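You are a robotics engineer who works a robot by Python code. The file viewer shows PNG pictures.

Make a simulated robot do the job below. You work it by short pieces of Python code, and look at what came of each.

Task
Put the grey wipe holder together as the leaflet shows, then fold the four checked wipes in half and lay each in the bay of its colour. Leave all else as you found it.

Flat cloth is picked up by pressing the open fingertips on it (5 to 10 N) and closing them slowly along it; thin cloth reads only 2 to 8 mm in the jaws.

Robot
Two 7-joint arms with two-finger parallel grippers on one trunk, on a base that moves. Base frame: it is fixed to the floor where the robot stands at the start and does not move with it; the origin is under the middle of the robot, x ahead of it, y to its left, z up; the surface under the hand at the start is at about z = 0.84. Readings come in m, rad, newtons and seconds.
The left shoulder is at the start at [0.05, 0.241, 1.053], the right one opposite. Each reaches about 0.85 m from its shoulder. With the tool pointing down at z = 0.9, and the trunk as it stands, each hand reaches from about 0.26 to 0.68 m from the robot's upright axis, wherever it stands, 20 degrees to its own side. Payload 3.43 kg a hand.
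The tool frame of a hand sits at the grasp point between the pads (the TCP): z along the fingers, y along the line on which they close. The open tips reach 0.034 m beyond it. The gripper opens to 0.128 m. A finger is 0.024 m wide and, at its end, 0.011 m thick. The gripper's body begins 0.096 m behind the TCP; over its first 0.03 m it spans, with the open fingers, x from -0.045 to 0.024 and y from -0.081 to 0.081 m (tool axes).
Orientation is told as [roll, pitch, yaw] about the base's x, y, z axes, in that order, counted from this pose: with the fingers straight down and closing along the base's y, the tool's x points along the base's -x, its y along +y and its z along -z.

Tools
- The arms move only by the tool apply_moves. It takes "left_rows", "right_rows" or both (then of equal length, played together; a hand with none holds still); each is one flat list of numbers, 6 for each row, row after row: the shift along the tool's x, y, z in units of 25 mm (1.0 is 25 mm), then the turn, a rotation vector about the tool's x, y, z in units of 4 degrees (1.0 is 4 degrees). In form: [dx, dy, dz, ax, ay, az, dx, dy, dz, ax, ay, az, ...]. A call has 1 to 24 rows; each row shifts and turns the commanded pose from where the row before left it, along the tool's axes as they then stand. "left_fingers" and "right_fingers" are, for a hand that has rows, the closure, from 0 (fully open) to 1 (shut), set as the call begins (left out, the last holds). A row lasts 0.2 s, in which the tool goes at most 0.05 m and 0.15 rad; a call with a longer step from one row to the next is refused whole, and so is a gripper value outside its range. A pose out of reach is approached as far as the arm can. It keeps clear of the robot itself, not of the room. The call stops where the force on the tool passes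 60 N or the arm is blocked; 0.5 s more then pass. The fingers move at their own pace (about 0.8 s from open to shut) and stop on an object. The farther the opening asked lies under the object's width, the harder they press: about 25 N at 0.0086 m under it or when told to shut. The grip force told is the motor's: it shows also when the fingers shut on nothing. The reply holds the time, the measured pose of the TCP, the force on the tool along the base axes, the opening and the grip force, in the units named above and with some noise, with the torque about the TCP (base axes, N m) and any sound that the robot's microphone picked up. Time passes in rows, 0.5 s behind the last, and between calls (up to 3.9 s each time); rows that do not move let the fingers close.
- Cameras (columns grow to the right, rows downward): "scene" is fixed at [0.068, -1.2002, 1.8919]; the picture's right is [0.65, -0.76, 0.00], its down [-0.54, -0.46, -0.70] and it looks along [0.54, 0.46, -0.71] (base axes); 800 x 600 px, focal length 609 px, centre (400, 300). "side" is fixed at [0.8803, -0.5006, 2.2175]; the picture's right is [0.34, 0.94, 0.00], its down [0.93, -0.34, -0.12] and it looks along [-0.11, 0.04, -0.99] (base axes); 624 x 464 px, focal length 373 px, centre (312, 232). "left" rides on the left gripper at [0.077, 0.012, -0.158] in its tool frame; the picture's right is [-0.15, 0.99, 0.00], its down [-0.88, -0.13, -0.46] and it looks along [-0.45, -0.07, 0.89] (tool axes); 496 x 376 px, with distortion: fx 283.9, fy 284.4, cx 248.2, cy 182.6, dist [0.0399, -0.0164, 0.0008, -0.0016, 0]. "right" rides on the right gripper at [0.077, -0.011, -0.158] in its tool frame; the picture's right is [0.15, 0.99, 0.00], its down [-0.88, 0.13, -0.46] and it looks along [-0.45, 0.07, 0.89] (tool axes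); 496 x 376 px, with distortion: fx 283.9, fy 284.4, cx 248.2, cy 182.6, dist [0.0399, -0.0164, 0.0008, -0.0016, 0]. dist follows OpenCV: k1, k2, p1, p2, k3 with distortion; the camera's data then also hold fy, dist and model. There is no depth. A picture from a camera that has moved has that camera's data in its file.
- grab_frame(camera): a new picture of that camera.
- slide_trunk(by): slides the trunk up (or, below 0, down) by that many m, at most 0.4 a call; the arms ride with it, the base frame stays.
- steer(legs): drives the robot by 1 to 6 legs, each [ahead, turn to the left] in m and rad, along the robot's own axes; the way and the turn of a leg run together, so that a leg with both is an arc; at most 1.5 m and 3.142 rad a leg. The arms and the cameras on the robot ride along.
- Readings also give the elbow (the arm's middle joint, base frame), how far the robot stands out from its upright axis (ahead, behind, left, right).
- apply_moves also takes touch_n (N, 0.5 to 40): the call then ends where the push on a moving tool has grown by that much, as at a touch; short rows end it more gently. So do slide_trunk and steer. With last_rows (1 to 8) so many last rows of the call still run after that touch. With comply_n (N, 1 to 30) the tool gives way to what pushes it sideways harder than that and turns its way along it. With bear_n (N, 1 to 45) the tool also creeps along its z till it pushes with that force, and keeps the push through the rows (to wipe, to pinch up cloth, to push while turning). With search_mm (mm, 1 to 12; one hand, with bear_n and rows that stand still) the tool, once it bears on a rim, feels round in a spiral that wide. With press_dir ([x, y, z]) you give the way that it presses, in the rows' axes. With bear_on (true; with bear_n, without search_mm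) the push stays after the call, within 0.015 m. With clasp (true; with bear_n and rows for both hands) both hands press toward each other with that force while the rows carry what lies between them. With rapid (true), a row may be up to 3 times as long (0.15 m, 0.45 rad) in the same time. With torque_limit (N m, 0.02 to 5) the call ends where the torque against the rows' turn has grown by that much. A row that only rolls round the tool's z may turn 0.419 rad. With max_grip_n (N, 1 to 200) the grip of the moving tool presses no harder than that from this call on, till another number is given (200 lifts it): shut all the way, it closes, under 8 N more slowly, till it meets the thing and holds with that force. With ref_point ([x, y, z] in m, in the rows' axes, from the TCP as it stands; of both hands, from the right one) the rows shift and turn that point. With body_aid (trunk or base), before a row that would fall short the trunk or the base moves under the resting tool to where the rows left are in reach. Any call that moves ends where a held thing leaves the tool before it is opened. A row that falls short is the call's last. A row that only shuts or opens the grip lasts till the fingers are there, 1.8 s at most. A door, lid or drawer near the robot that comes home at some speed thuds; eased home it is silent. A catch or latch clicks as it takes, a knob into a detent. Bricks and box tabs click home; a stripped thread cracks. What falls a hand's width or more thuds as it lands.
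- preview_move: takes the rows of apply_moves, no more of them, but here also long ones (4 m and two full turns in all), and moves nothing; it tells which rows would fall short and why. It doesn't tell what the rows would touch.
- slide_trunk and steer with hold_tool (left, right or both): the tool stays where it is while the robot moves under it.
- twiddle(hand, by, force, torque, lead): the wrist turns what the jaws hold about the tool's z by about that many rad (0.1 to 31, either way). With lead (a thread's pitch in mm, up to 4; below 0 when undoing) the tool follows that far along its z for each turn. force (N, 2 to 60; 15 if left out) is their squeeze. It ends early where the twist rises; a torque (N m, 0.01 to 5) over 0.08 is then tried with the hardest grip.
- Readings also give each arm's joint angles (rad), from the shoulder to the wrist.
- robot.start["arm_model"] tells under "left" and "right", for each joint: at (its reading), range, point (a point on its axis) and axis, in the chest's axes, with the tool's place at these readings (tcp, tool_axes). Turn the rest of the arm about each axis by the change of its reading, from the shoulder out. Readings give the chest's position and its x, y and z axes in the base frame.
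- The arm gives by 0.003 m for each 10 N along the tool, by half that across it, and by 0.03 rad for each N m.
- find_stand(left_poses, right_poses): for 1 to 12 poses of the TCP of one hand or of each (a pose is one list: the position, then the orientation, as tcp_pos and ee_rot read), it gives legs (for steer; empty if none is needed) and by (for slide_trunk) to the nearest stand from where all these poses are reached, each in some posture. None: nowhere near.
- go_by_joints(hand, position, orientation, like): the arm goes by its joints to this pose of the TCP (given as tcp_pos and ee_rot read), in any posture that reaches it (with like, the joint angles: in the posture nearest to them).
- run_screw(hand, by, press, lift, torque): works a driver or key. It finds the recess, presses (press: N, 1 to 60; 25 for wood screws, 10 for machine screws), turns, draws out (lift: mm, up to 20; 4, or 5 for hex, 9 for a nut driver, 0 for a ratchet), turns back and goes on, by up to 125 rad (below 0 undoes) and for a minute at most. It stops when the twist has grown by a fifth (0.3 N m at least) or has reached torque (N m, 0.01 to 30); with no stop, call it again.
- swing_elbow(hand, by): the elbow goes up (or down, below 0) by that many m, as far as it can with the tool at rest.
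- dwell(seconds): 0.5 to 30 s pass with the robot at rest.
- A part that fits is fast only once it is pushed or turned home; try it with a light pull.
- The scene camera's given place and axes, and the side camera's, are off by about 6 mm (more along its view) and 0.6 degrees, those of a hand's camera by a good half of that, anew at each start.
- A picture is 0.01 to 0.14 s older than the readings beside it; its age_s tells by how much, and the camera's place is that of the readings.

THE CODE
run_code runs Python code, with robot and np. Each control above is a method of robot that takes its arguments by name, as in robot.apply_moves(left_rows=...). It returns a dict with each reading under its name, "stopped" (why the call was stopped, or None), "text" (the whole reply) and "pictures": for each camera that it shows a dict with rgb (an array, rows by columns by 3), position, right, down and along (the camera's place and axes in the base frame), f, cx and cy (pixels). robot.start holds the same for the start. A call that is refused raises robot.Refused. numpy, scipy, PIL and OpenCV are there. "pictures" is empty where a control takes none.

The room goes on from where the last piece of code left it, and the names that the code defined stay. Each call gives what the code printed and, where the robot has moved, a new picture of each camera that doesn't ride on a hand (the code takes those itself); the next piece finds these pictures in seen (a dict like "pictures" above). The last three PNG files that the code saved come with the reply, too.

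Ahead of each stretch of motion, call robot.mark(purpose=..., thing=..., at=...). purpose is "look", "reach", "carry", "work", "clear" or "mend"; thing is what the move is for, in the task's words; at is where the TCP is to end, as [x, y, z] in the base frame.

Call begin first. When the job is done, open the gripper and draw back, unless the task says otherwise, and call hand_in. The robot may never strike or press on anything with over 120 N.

Request:
begin()

```text
The code runs in /workdir/runs/start0.
time_s: 0.0
left_tcp_pos: [0.3651, 0.0742, 1.0888]
left_ee_rot: [0.0, 0.0, 0.0]
left_wrist_force: [0.0, 0.0, 0.0]
left_wrist_torque: [0.0, 0.0, 0.0]
left_grip_width: 0.1279
left_grasp_force: 0.1
left_joint angles: [2.419, 0.405, -1.749, 1.627, 2.353, -1.705, 1.204]
left_elbow: [0.246, 0.345, 1.271]
right_tcp_pos: [0.307, -0.2108, 1.082]
right_ee_rot: [0.005, -0.005, -0.005]
right_wrist_force: [0.0, 0.0, 0.0]
right_wrist_torque: [0.0, 0.0, 0.0]
right_grip_width: 0.1279
right_grasp_force: 0.1
right_joint angles: [-0.201, 2.405, 0.86, 1.976, -0.621, 1.618, -2.238]
right_elbow: [0.111, -0.438, 1.286]
trunk travel left (down, up): [-0.225, 0.176]
robot x, y, heading: [0.0028, 0.0013, -0.001]
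stands out: [0.41, 0.28, 0.41, 0.51]
chest position: [0.0, 0.0, 1.0535]
chest axes: [[1.0, 0.0, 0.0], [0.0, 1.0, 0.0], [0.0, 0.0, 1.0]]
at 0 s; pictures: scene, side
```

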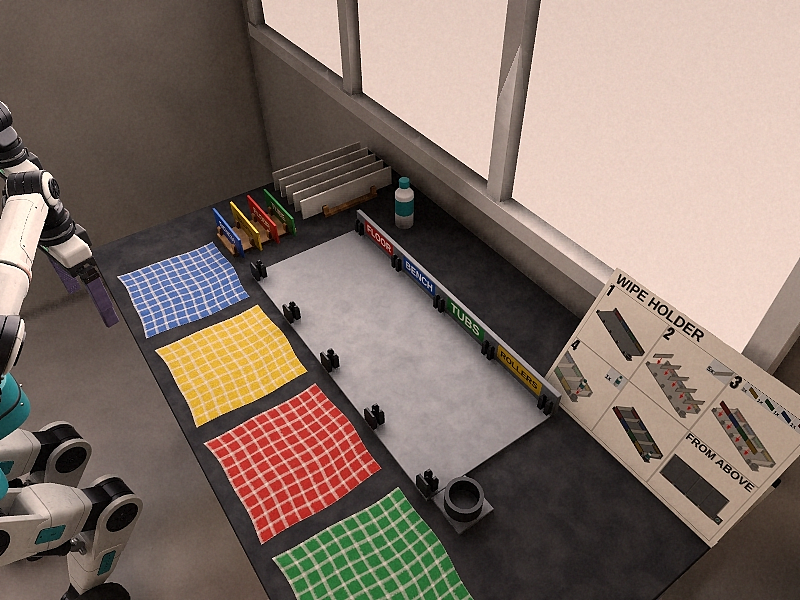

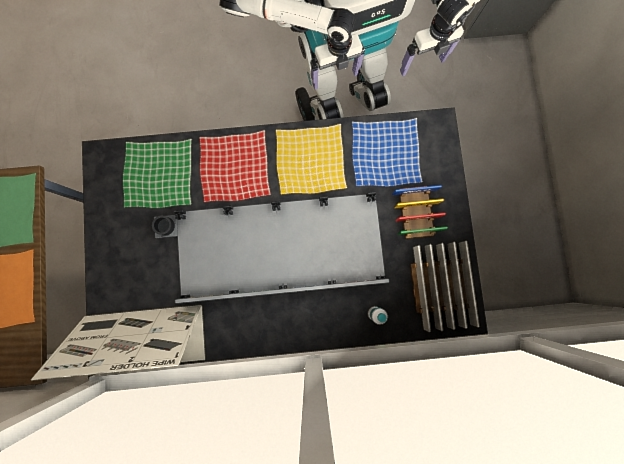

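```python
from PIL import Image
import cv2, os
print(robot.start.keys())
for k,v in robot.start.items():
    if k not in('pictures','text'): print(k, v)
P=robot.start['pictures']
for k,v in P.items(): print(k,{a:b for a,b in v.items() if a!='rgb'})
def save(rgb,name,box=None,s=1):
    im=Image.fromarray(np.asarray(rgb).astype(np.uint8))
    if box: im=im.crop(box)
    if s!=1: im=im.resize((int(im.width*s),int(im.height*s)),Image.LANCZOS)
    im.save(name)
save(P['scene']['rgb'],'leaf.png',(530,255,800,555),4)
l=robot.grab_frame(camera='left'); r=robot.grab_frame(camera='right')
print(l.keys()); print({a:b for a,b in l['pictures']['left'].items() if a!='rgb'})
save(l['pictures']['left']['rgb'],'l.png',s=2);save(r['pictures']['right']['rgb'],'r.png',s=2)
```

```text
dict_keys(['stopped', 'text', 'time_s', 'left_tcp_pos', 'left_ee_rot', 'left_wrist_force', 'left_wrist_torque', 'left_grip_width', 'left_grasp_force', 'left_joint angles', 'left_elbow', 'right_tcp_pos', 'right_ee_rot', 'right_wrist_force', 'right_wrist_torque', 'right_grip_width', 'right_grasp_force', 'right_joint angles', 'right_elbow', 'trunk travel left (down, up)', 'robot x, y, heading', 'stands out', 'chest position', 'chest axes', 'pictures', 'arm_model'])
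stopped None
time_s 0.0
left_tcp_pos [0.3651, 0.0742, 1.0888]
left_ee_rot [0.0, 0.0, 0.0]
left_wrist_force [0.0, 0.0, 0.0]
left_wrist_torque [0.0, 0.0, 0.0]
left_grip_width 0.1279
left_grasp_force 0.1
left_joint angles [2.419, 0.405, -1.749, 1.627, 2.353, -1.705, 1.204]
left_elbow [0.246, 0.345, 1.271]
right_tcp_pos [0.307, -0.2108, 1.082]
right_ee_rot [0.005, -0.005, -0.005]
right_wrist_force [0.0, 0.0, 0.0]
right_wrist_torque [0.0, 0.0, 0.0]
right_grip_width 0.1279
right_grasp_force 0.1
right_joint angles [-0.201, 2.405, 0.86, 1.976, -0.621, 1.618, -2.238]
right_elbow [0.111, -0.438, 1.286]
trunk travel left (down, up) [-0.225, 0.176]
robot x, y, heading [0.0028, 0.0013, -0.001]
stands out [0.41, 0.28, 0.41, 0.51]
chest position [0.0, 0.0, 1.0535]
chest axes [[1.0, 0.0, 0.0], [0.0, 1.0, 0.0], [0.0, 0.0, 1.0]]
arm_model {'left': {'at': [2.41885, 0.40422, -1.74952, 1.62717, 2.35288, -1.70501, 1.2048], 'range': [[-1.15192, 2.96706], [-0.40143, 2.56563], [-2.56563, 2.56563], [0.03491, 2.51327], [-2.86234, 2.86234], [-2.00713, 2.00713], [-3.00197, 3.00197]], 'point': [[0.05, 0.1767, 0.0], [0.05, 0.2411, 0.0], [0.1066, 0.2777, 0.0641], [0.2463, 0.345, 0.2172], [0.2929, 0.263, 0.244], [0.3652, 0.0742, 0.2713], [0.3652, 0.0742, 0.2163]], 'axis': [[0.0, -1.0, 0.0], [-0.75, 0.0, 0.6614], [-0.6081, -0.3933, -0.6896], [0.6918, 0.1635, -0.7033], [-0.3545, 0.9255, -0.1336], [-0.9339, -0.3577, 0.0004], [0.0004, -0.0001, 1.0]], 'slides': [False, False, False, False, False, False, False], 'tcp': [0.3651, 0.0742, 0.0353], 'tool_axes': [[-1.0, 0.0002, 0.0004], [0.0002, 1.0, 0.0001], [-0.0004, 0.0001, -1.0]]}, 'right': {'at': [-0.20106, 2.40489, 0.86045, 1.97606, -0.62134, 1.6174, -2.23804], 'range': [[-1.15192, 2.96706], [-0.40143, 2.56563], [-2.56563, 2.56563], [0.03491, 2.51327], [-2.86234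, 2.86234], [-2.00713, 2.00713], [-3.00197, 3.00197]], 'point': [[0.05, -0.1768, 0.0], [0.05, -0.2412, 0.0], [0.0638, -0.3036, 0.0675], [0.1106, -0.4382, 0.2324], [0.179, -0.3712, 0.2537], [0.3059, -0.2119, 0.2645], [0.3062, -0.2116, 0.2095]], 'axis': [[0.0, -1.0, 0.0], [-0.9799, 0.0, 0.1996], [0.1479, -0.6719, 0.7257], [-0.6554, 0.483, 0.5807], [0.6224, 0.7809, 0.053], [-0.782, 0.6233, -0.0007], [0.0046, 0.0046, -1.0]], 'slides': [False, False, False, False, False, False, False], 'tcp': [0.307, -0.2108, 0.0285], 'tool_axes': [[-1.0, 0.0056, -0.0045], [0.0056, 1.0, 0.0046], [0.0046, 0.0046, -1.0]]}}
scene {'position': array([ 0.068 , -1.2002,  1.8919]), 'right': array([ 0.6466, -0.7628,  0.    ]), 'down': array([-0.5412, -0.4587, -0.7048]), 'along': array([ 0.5376,  0.4557, -0.7094]), 'f': 608.8, 'cx': 400.0, 'cy': 300.0, 'age_s': 0.029}
right {'position': array([ 0.2282, -0.2223,  1.2402]), 'right': array([-0.1402,  0.9901,  0.0032]), 'down': array([0.8798, 0.1231, 0.4592]), 'along': array([ 0.4543,  0.0671, -0.8884]), 'f': 283.9, 'cx': 248.2, 'cy': 182.6, 'fy': 284.4, 'dist': array([ 0.0399, -0.0164,  0.0008, -0.0016,  0.    ]), 'model': 'radial', 'age_s': 0.053}
left {'position': array([0.2873, 0.0857, 1.2475]), 'right': array([ 0.1471,  0.9891, -0.0014]), 'down': array([ 0.8811, -0.1304,  0.4546]), 'along': array([ 0.4495, -0.068 , -0.8906]), 'f': 283.9, 'cx': 248.2, 'cy': 182.6, 'fy': 284.4, 'dist': array([ 0.0399, -0.0164,  0.0008, -0.0016,  0.    ]), 'model': 'radial', 'age_s': 0.027}
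side {'position': array([ 0.8803, -0.5006,  2.2175]), 'right': array([0.3415, 0.9399, 0.    ]), 'down': array([ 0.9332, -0.3391, -0.1188]), 'along': array([-0.1117,  0.0406, -0.9929]), 'f': 373.3, 'cx': 312.0, 'cy': 232.0, 'age_s': 0.046}
dict_keys(['stopped', 'text', 'taken', 'pictures'])
{'position': array([0.2873, 0.0857, 1.2475]), 'right': array([ 0.1471,  0.9891, -0.0014]), 'down': array([ 0.8811, -0.1304,  0.4546]), 'along': array([ 0.4495, -0.068 , -0.8906]), 'f': 283.9, 'cx': 248.2, 'cy': 182.6, 'fy': 284.4, 'dist': array([ 0.0399, -0.0164,  0.0008, -0.0016,  0.    ]), 'model': 'radial', 'age_s': 0.027}
at 0 s; pictures: leaf.png, l.png, r.png
```

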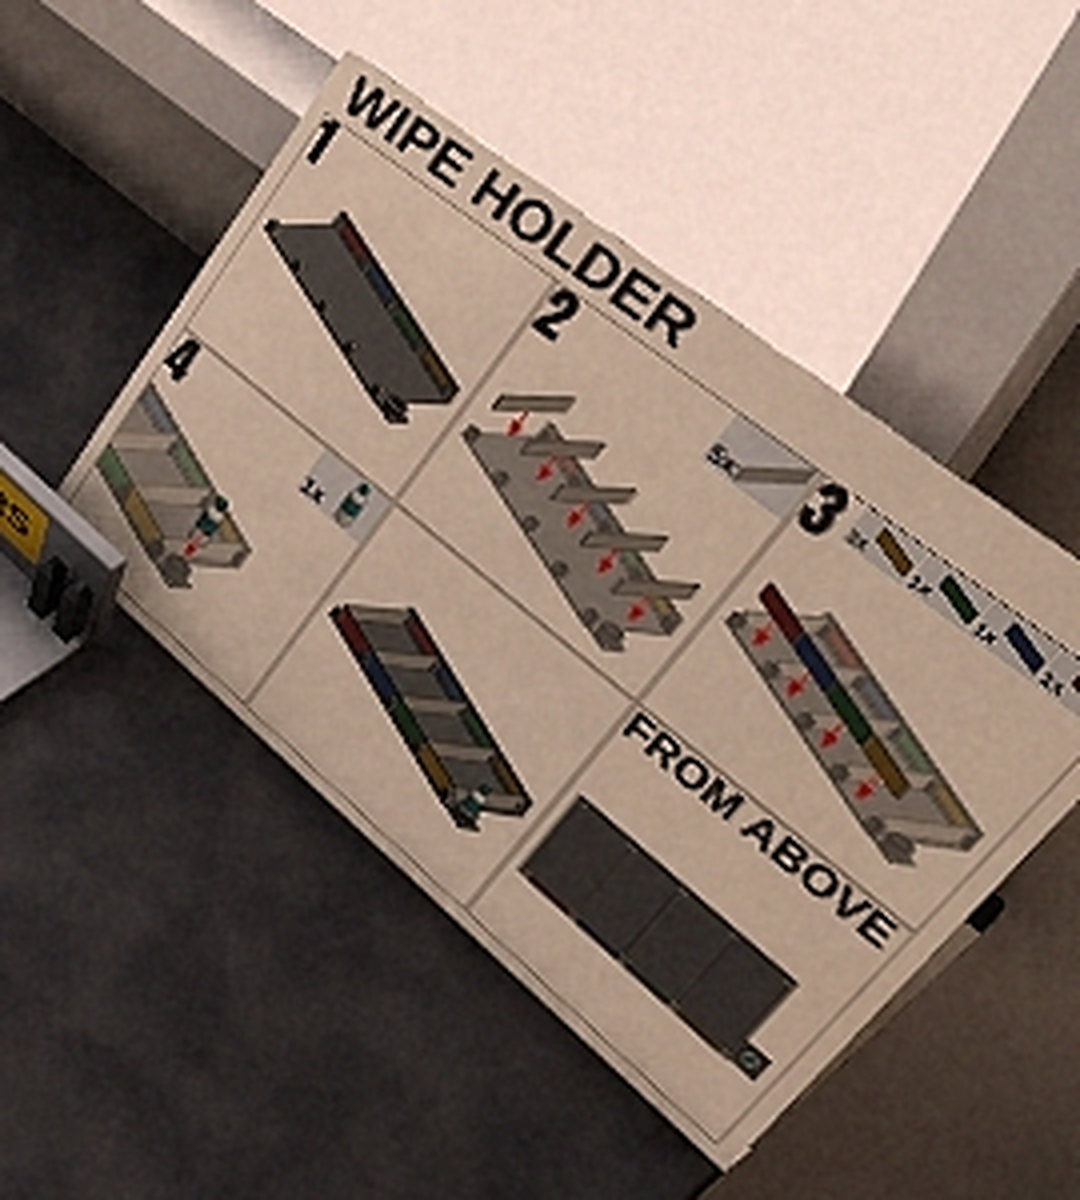

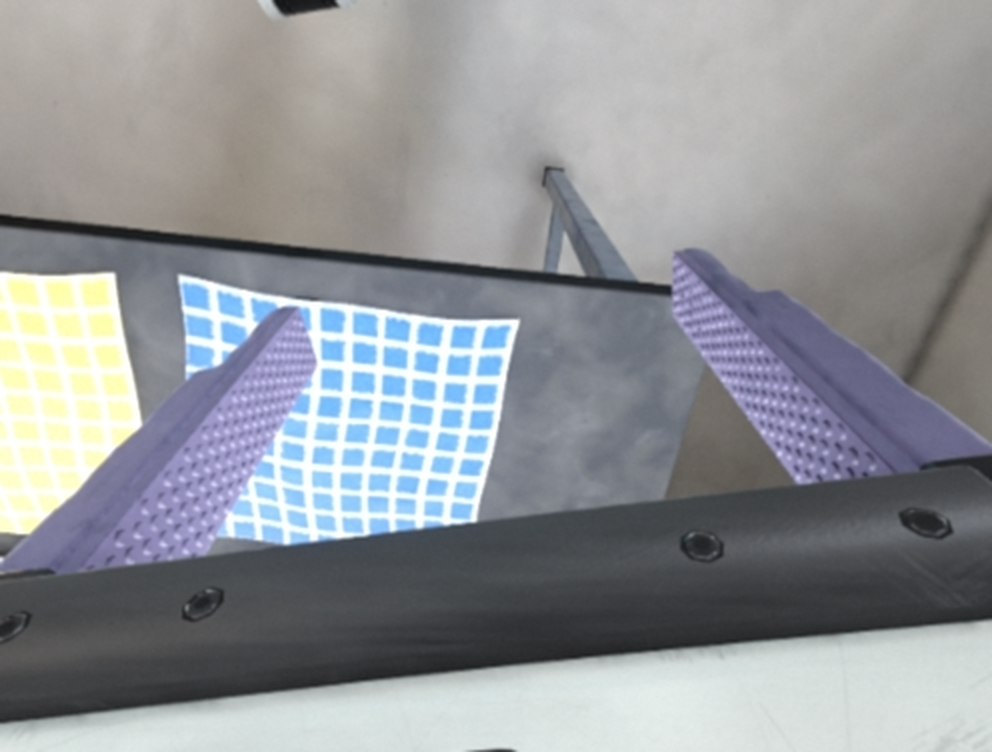

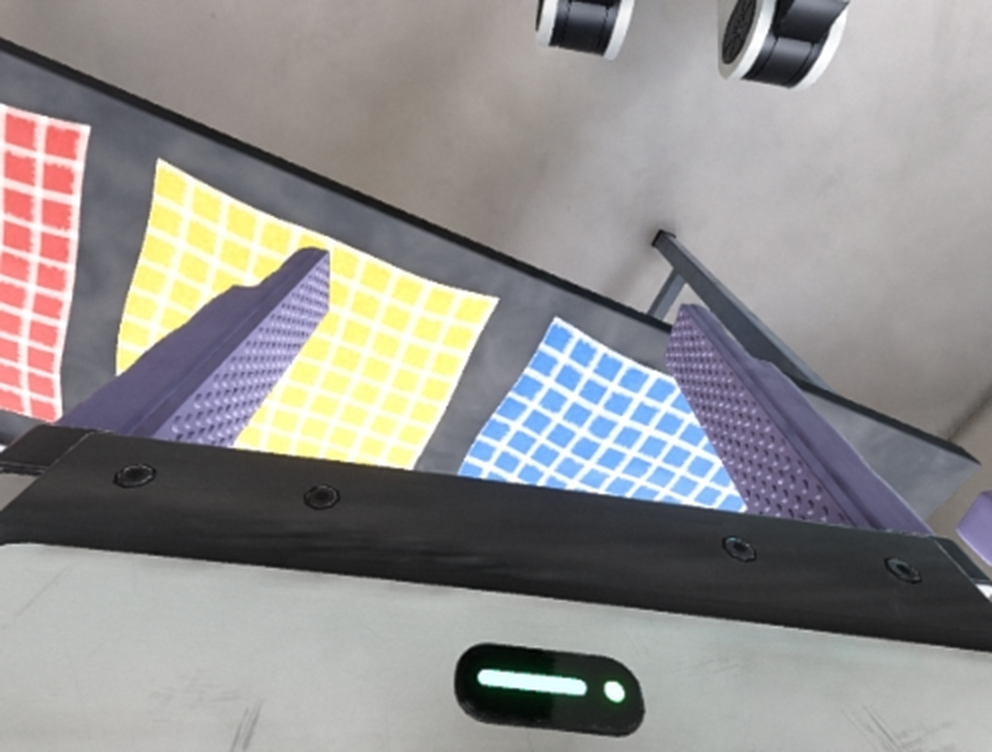

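```python
def avg(cam,n=12):
    A=[];
    for i in range(n):
        p=robot.grab_frame(camera=cam)['pictures'][cam]; A.append(p['rgb'].astype(float))
    q=dict(p); q['rgb']=np.mean(A,0); return q
SC=avg('scene',20); SD=avg('side',20)
def gam(a,g=0.7): return np.clip(255*(np.asarray(a)/255.)**g,0,255)
src=np.float32([[617,268],[830,392],[711,547],[540,393]])
print(np.std([robot.grab_frame(camera='scene')['pictures']['scene']['rgb'][300:310,400:410].astype(float) for i in range(3)],0).mean())
save(gam(SC['rgb']),'a.png',(200,130,440,300),5)
save(gam(SC['rgb']),'b.png',(340,300,600,560),4.5)
save(gam(SD['rgb']),'c.png',(330,160,500,350),6)
```

```text
1.647122423122386
at 0 s; pictures: a.png, b.png, c.png
```

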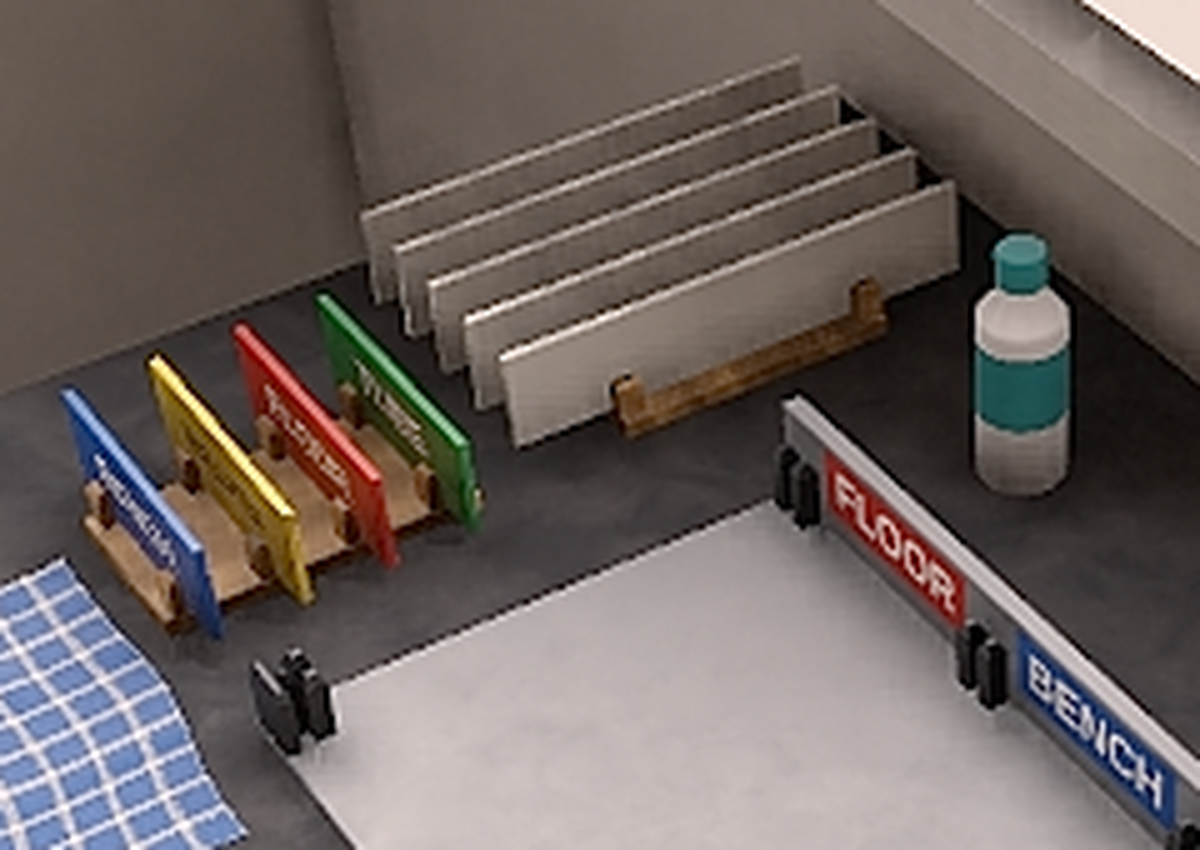

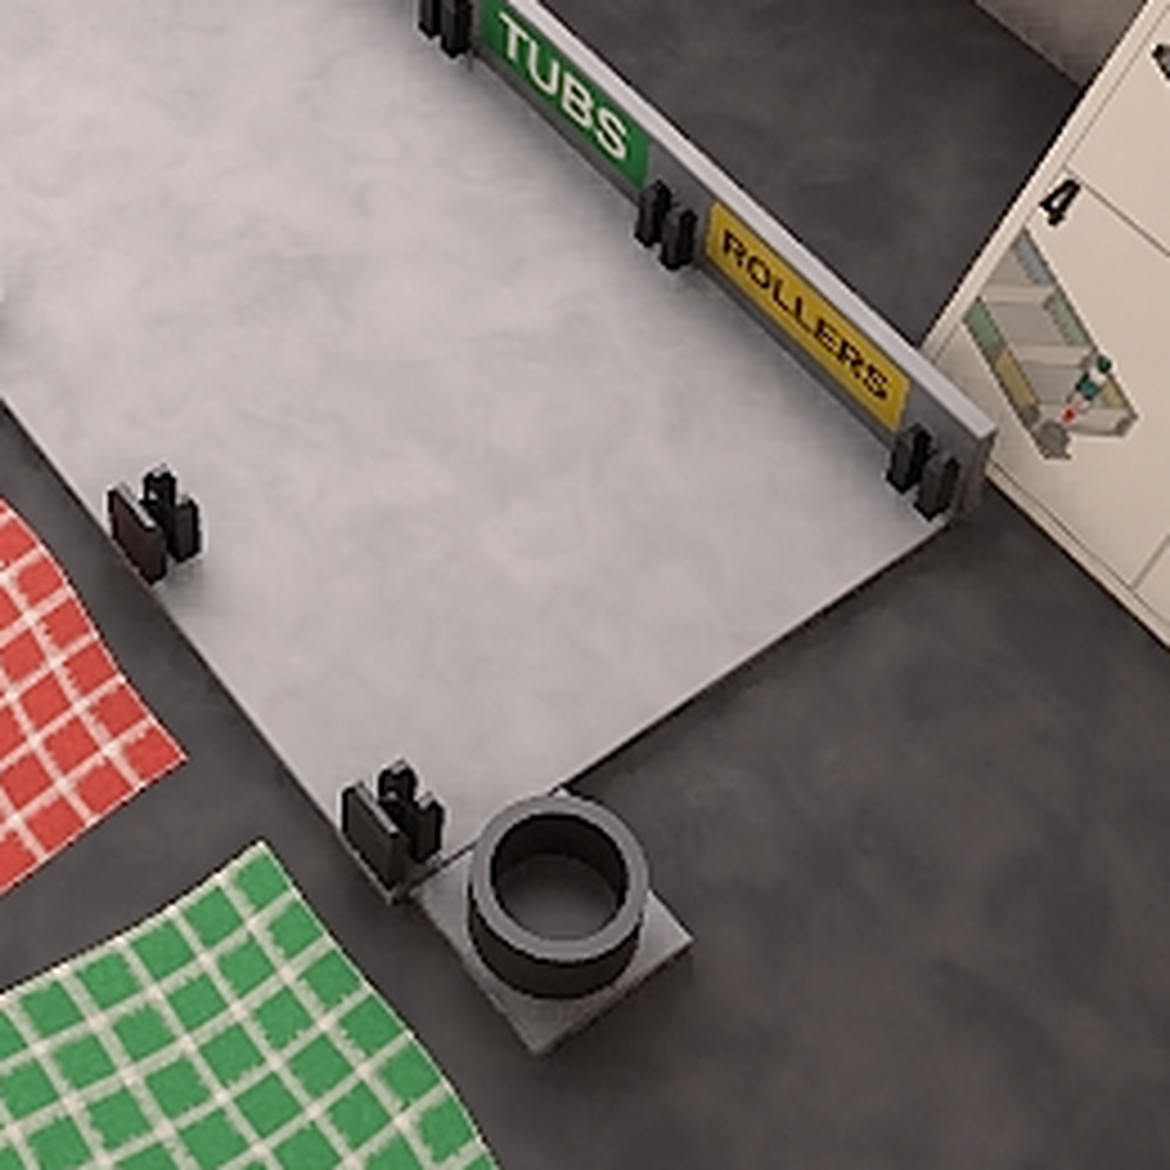

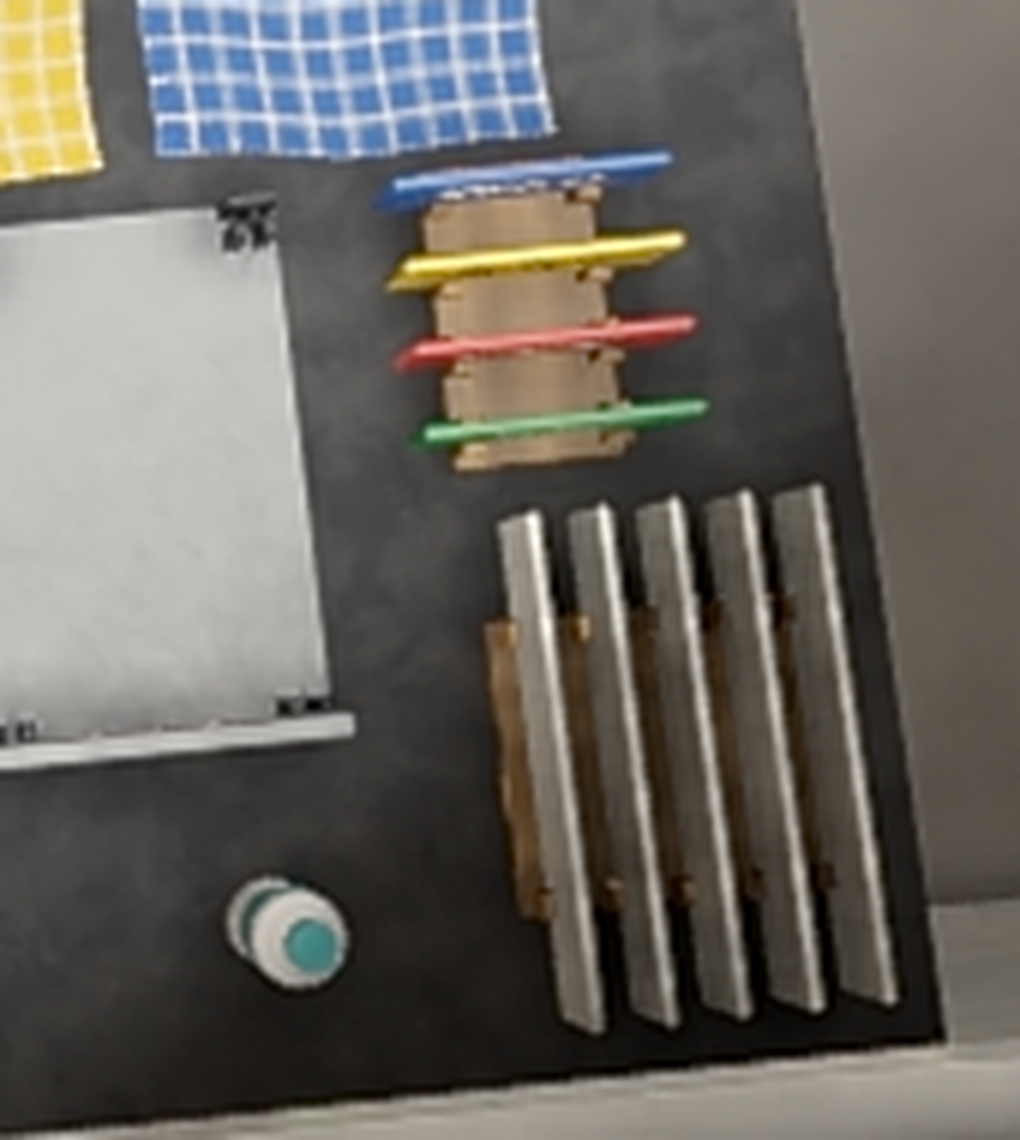

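```python
def ray(p,u,v):
    if 'dist' in p:
        K=np.array([[p['f'],0,p['cx']],[0,p['fy'],p['cy']],[0,0,1]])
        x,y=cv2.undistortPoints(np.array([[[u,v]]],float),K,np.array(p['dist']))[0,0]
    else: x=(u-p['cx'])/p['f']; y=(v-p['cy'])/p['f']
    d=p['along']+x*p['right']+y*p['down']; return d/np.linalg.norm(d)
def onz(p,u,v,z):
    d=ray(p,u,v); return p['position']+d*(z-p['position'][2])/d[2]
def proj(p,X):
    X=np.asarray(X,float); d=X-p['position']
    M=np.array([p['right'],p['down'],p['along']]).T
    c=d@np.linalg.inv(M).T
    x=c[...,0]/c[...,2]; y=c[...,1]/c[...,2]
    if 'dist' in p:
        k1,k2,p1,p2,k3=p['dist']; r2=x*x+y*y; f=1+k1*r2+k2*r2*r2
        x,y=x*f+2*p1*x*y+p2*(r2+2*x*x), y*f+p1*(r2+2*y*y)+2*p2*x*y
    return np.stack([p['cx']+p['f']*x,p['cy']+p.get('fy',p['f'])*y],-1)
def tri(obs):
    A=np.zeros((3,3));b=np.zeros(3)
    for p,u,v in obs:
        d=ray(p,u,v);M=np.eye(3)-np.outer(d,d);A+=M;b+=M@p['position']
    X=np.linalg.solve(A,b)
    return X,[np.round(proj(p,X)-[u,v],1) for p,u,v in obs]
def plan(p,z,x0,x1,y0,y1,res=0.001,grid=0.1):
    # up = +x, left=+y
    xs=np.arange(x1,x0,-res); ys=np.arange(y1,y0,-res)
    X,Y=np.meshgrid(xs,ys,indexing='ij')
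    uv=proj(p,np.stack([X,Y,np.full_like(X,z)],-1)).astype(np.float32)
    im=cv2.remap(np.asarray(p['rgb'],np.float32),uv[...,0],uv[...,1],cv2.INTER_CUBIC)
    im=np.ascontiguousarray(gam(np.clip(im,0,255)).astype(np.uint8))
    if grid:
        for x in np.arange(np.ceil(x0/grid)*grid,x1,grid):
            r=int(round((x1-x)/res)); cv2.line(im,(0,r),(im.shape[1],r),(0,255,255),1); cv2.putText(im,'%.2f'%x,(2,r-2),0,0.45,(255,255,0),1)
        for y in np.arange(np.ceil(y0/grid)*grid,y1,grid):
            c=int(round((y1-y)/res)); cv2.line(im,(c,0),(c,im.shape[0]),(0,255,255),1); cv2.putText(im,'%.2f'%y,(c+2,12),0,0.45,(255,255,0),1)
    return im
save(plan(SD,0.84,0.0,1.35,-1.35,0.4,0.00125),'a.png'); save(plan(SC,0.84,0.0,1.35,-1.35,0.4,0.00125),'b.png')
src=np.float32([[617,268],[711,547],[540,393],[800,450]])
# homography from leaflet interior grid
s=np.float32([[530+335/4,255+118/4],[530+820/4,255+470/4],[530+468/4,255+905/4],[530+245/4,255+700/4]])
s=np.float32([[530+557/4,255+285/4],[530+820/4,255+470/4],[530+468/4,255+905/4],[530+245/4,255+700/4]])
d=np.float32([[520,130],[1000,130],[1000,930],[520,930]])
H=cv2.getPerspectiveTransform(s,d)
save(gam(np.clip(cv2.warpPerspective(SC['rgb'].astype(np.float32),H,(1500,980),flags=cv2.INTER_CUBIC),0,255)),'c.png')
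```

```text
at 0 s; pictures: a.png, b.png, c.png
```

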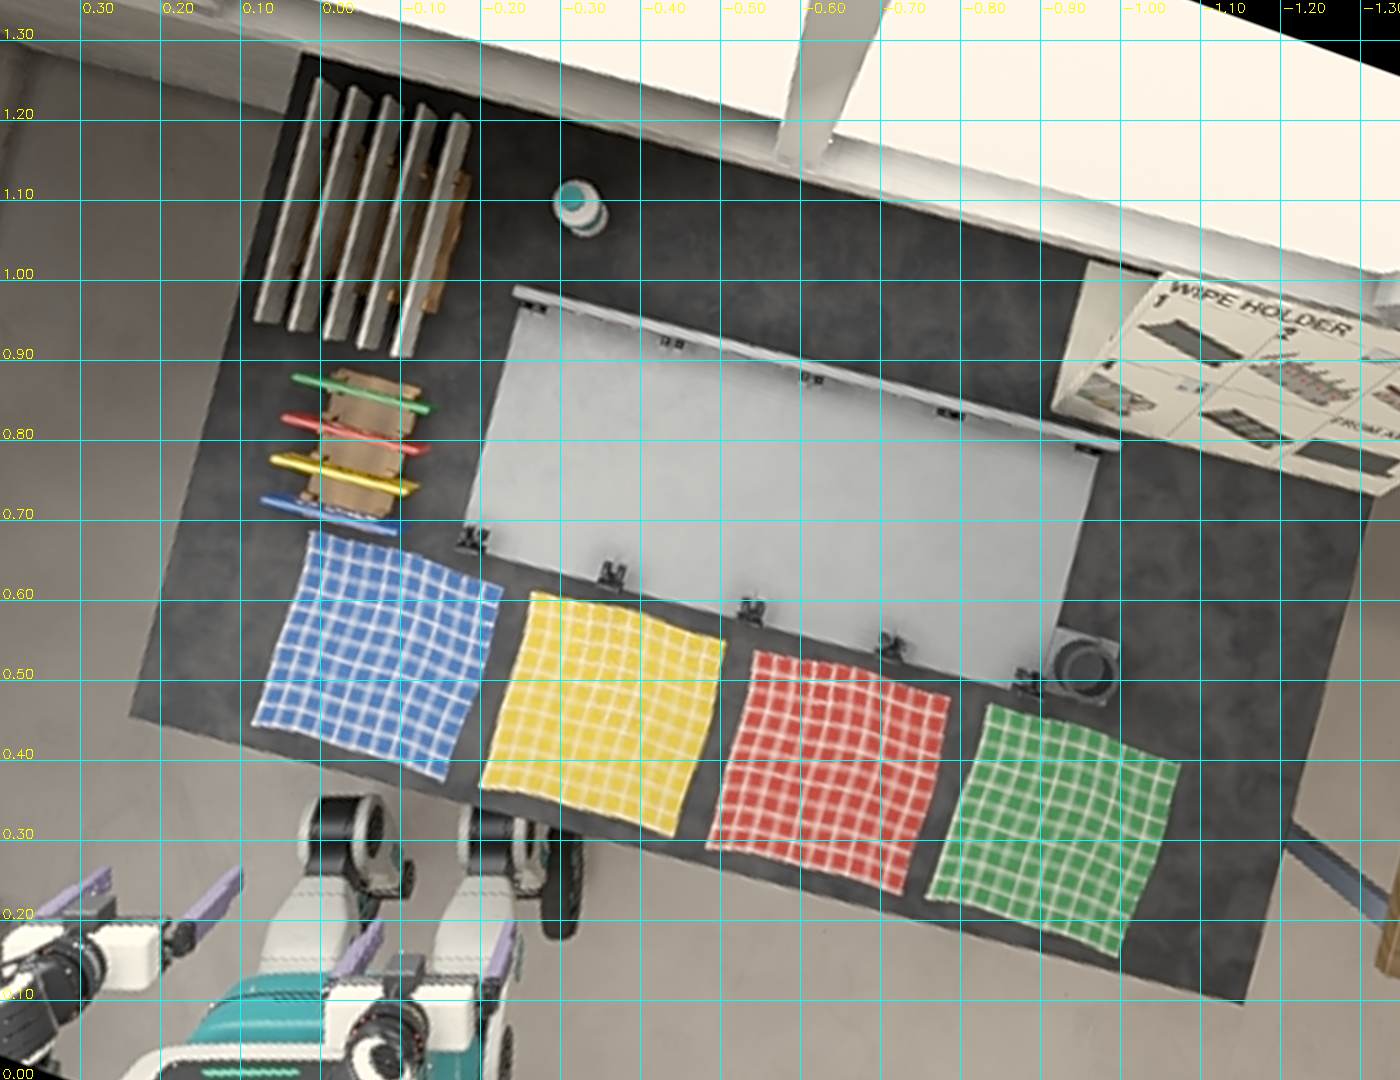

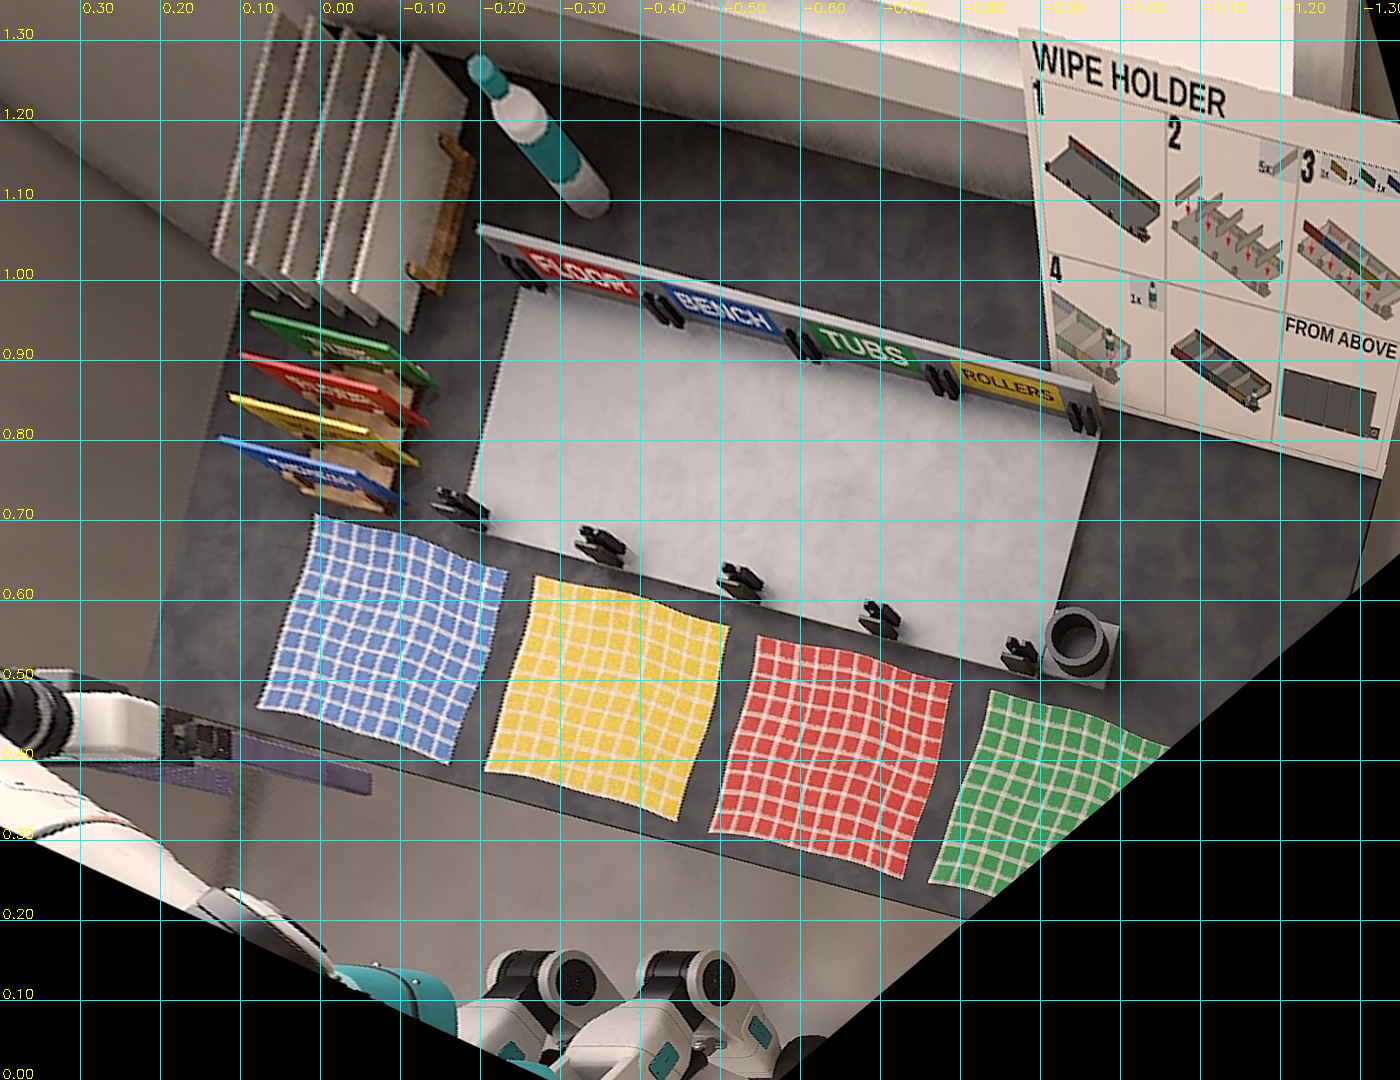

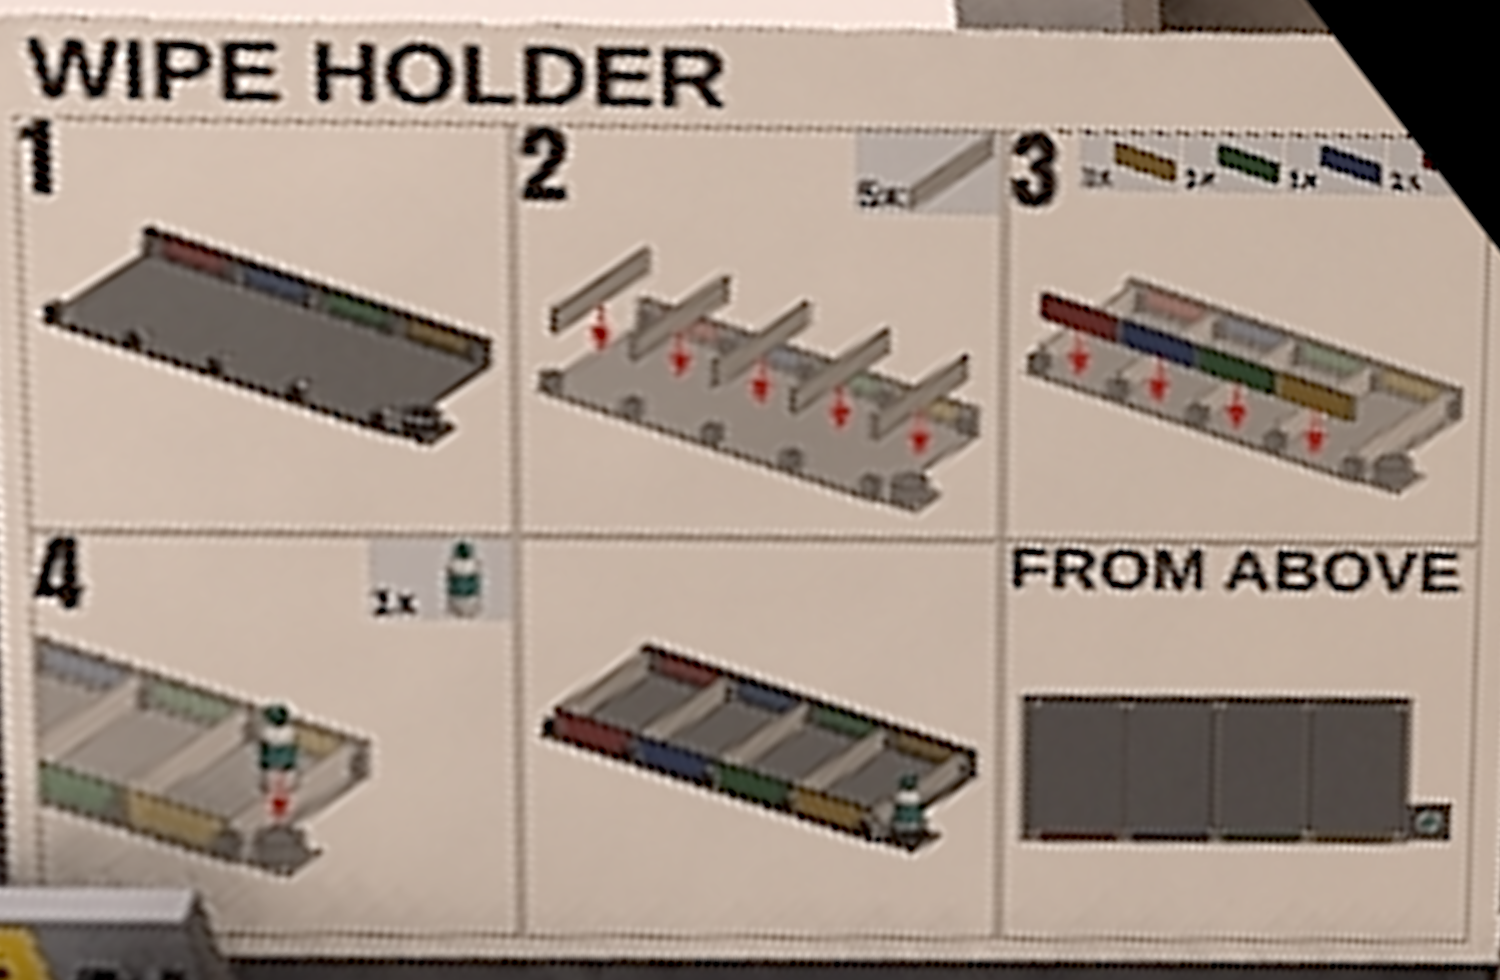

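```python
HL=avg('left',8); HR=avg('right',8)
save(gam(SD['rgb']),'a.png',(210,0,500,140),5)
save(gam(SC['rgb']),'b.png',(0,80,260,600),2.5)
print('leg foot',tri([(HL,276,87),(HR,331,119)]))
save(gam(SD['rgb']),'c.png',(0,100,330,400),4)
```

```text
leg foot (array([0.48224041, 0.16687287, 0.06612505]), [array([-0.1,  1. ]), array([ 0.4, -0.9])])
at 0 s; pictures: a.png, b.png, c.png
```

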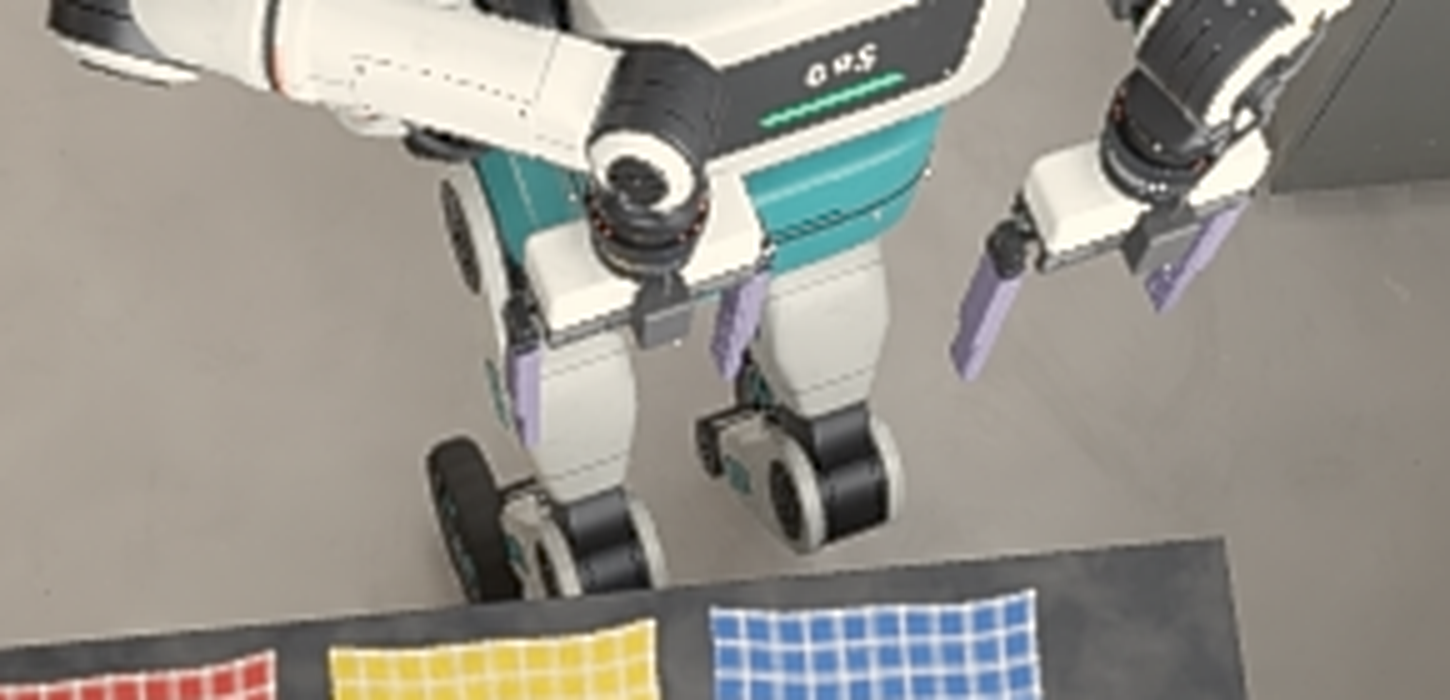

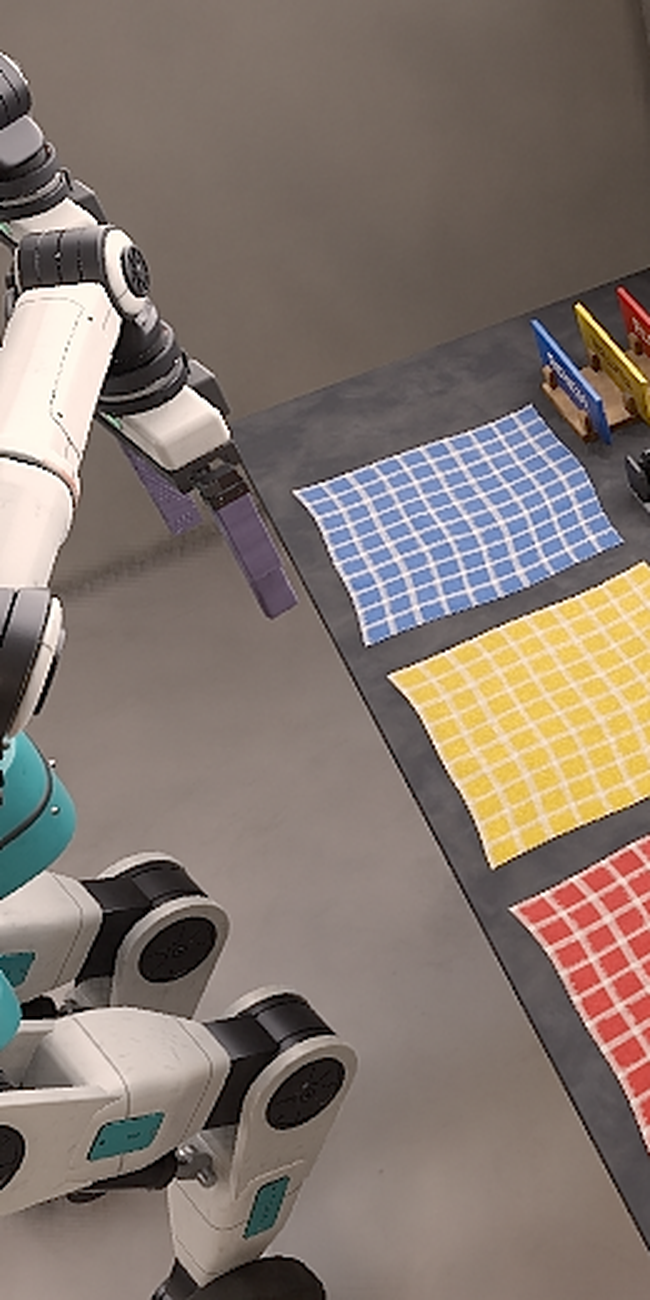

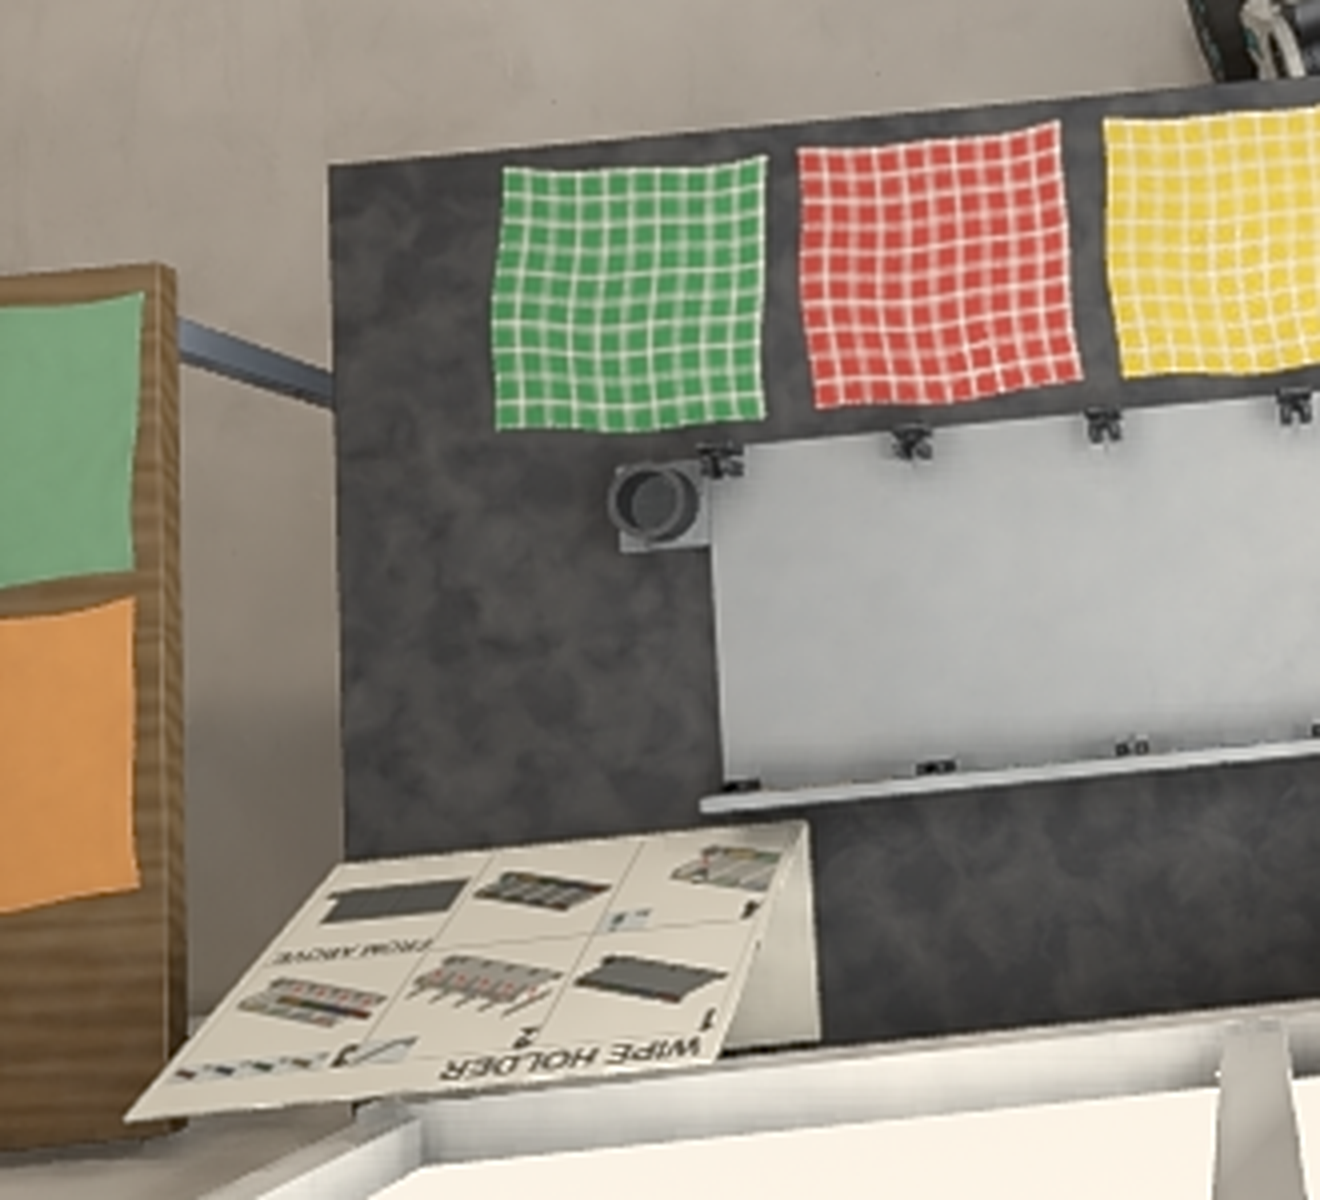

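```python
from scipy.spatial.transform import Rotation as Rot
from scipy.optimize import least_squares
def pl2uv(p,c,r): return proj(p,np.array([1.35-r*0.00125,0.4-c*0.00125,0.84]))
sd={'bNL':(251,724),'bNR':(445,782),'bFL':(311,531),'bFR':(504,587),'yNL':(479,786),'yNR':(674,837),'yFL':(532,592),'yFR':(726,641),'rNL':(705,847),'rNR':(902,895),'rFL':(756,650),'rFR':(950,698),'gNL':(925,898),'gNR':(1117,957),'gFL':(989,704),'gFR':(1181,765)}
sc={'bNL':(257,708),'bNR':(449,765),'bFL':(315,514),'bFR':(508,570),'yNL':(484,770),'yNR':(677,821),'yFL':(536,576),'yFR':(729,625),'rNL':(709,831),'rNR':(904,879),'rFL':(758,635),'rFR':(951,684),'gNL':(929,882),'gFL':(991,690)}
def px(x,y,s,x0=0,y0=0): return (x0+(x+0.5)/s-0.5, y0+(y+0.5)/s-0.5)
hl={'bNR':px(179,275,2),'bNL':px(519,319,2),'yNL':px(116,273,2)}
hr={'bNR':px(556,317,2),'yNL':px(499,297,2),'yNR':px(159,158,2),'rNL':px(90,126,2)}
for k in hl: print(k,'L',onz(HL,*hl[k],0.843).round(4),'SD',onz(SD,*pl2uv(SD,*sd[k]),0.843).round(4),'SC',onz(SC,*pl2uv(SC,*sc[k]),0.843).round(4))
for k in hr: print(k,'R',onz(HR,*hr[k],0.843).round(4),'SD',onz(SD,*pl2uv(SD,*sd[k]),0.843).round(4))
for k in ['bNR','yNL']: print(k,tri([(HL,*hl[k]),(HR,*hr[k])]))
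# fingertips known
for h in ['left','right']:
    t=np.array(robot.start[h+'_tcp_pos'])
    for s in(1,-1):
        X=t+[0,s*0.0695,-0.034]
        print(h,s,'side',((proj(SD,X)-[210,0]+0.5)*5).round(),'scene',((proj(SC,X)-[0,80]+0.5)*2.5).round())
print(robot.find_stand(left_poses=[[1.07,-0.05,0.9,0,0,-0.25]]))
```

```text
bNR L [ 0.3838 -0.164   0.843 ] SD [ 0.3736 -0.157   0.843 ] SC [ 0.3928 -0.1642  0.843 ]
bNL L [0.4542 0.0775 0.843 ] SD [0.4459 0.085  0.843 ] SC [0.4639 0.0751 0.843 ]
yNL L [ 0.376 -0.208  0.843] SD [ 0.3686 -0.1994  0.843 ] SC [ 0.3866 -0.2078  0.843 ]
bNR R [ 0.3843 -0.1539  0.843 ] SD [ 0.3736 -0.157   0.843 ]
yNL R [ 0.3745 -0.1988  0.843 ] SD [ 0.3686 -0.1994  0.843 ]
yNR R [ 0.311  -0.4316  0.843 ] SD [ 0.305  -0.4426  0.843 ]
rNL R [ 0.2977 -0.4715  0.843 ] SD [ 0.2925 -0.4813  0.843 ]
bNR (array([ 0.3801367 , -0.15614691,  0.85536066]), [array([-0. , -0.5]), array([-0.2,  0.4])])
yNL (array([ 0.37212464, -0.19963138,  0.85362258]), [array([-0.1, -1.1]), array([-0.3,  1. ])])
left 1 side [1160.  317.] scene [ 73. 343.]
left -1 side [965. 384.] scene [152. 407.]
right 1 side [726. 383.] scene [179. 526.]
right -1 side [530. 451.] scene [275. 609.]
{'stopped': None, 'text': 'legs: [[0.0, 0.541], [0.8746, 0.0], [0.0, -2.112]]\nby: 0.0', 'legs': [[0.0, 0.541], [0.8746, 0.0], [0.0, -2.112]], 'by': 0.0, 'pictures': {}}
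at 0 s; pictures: scene, side
```

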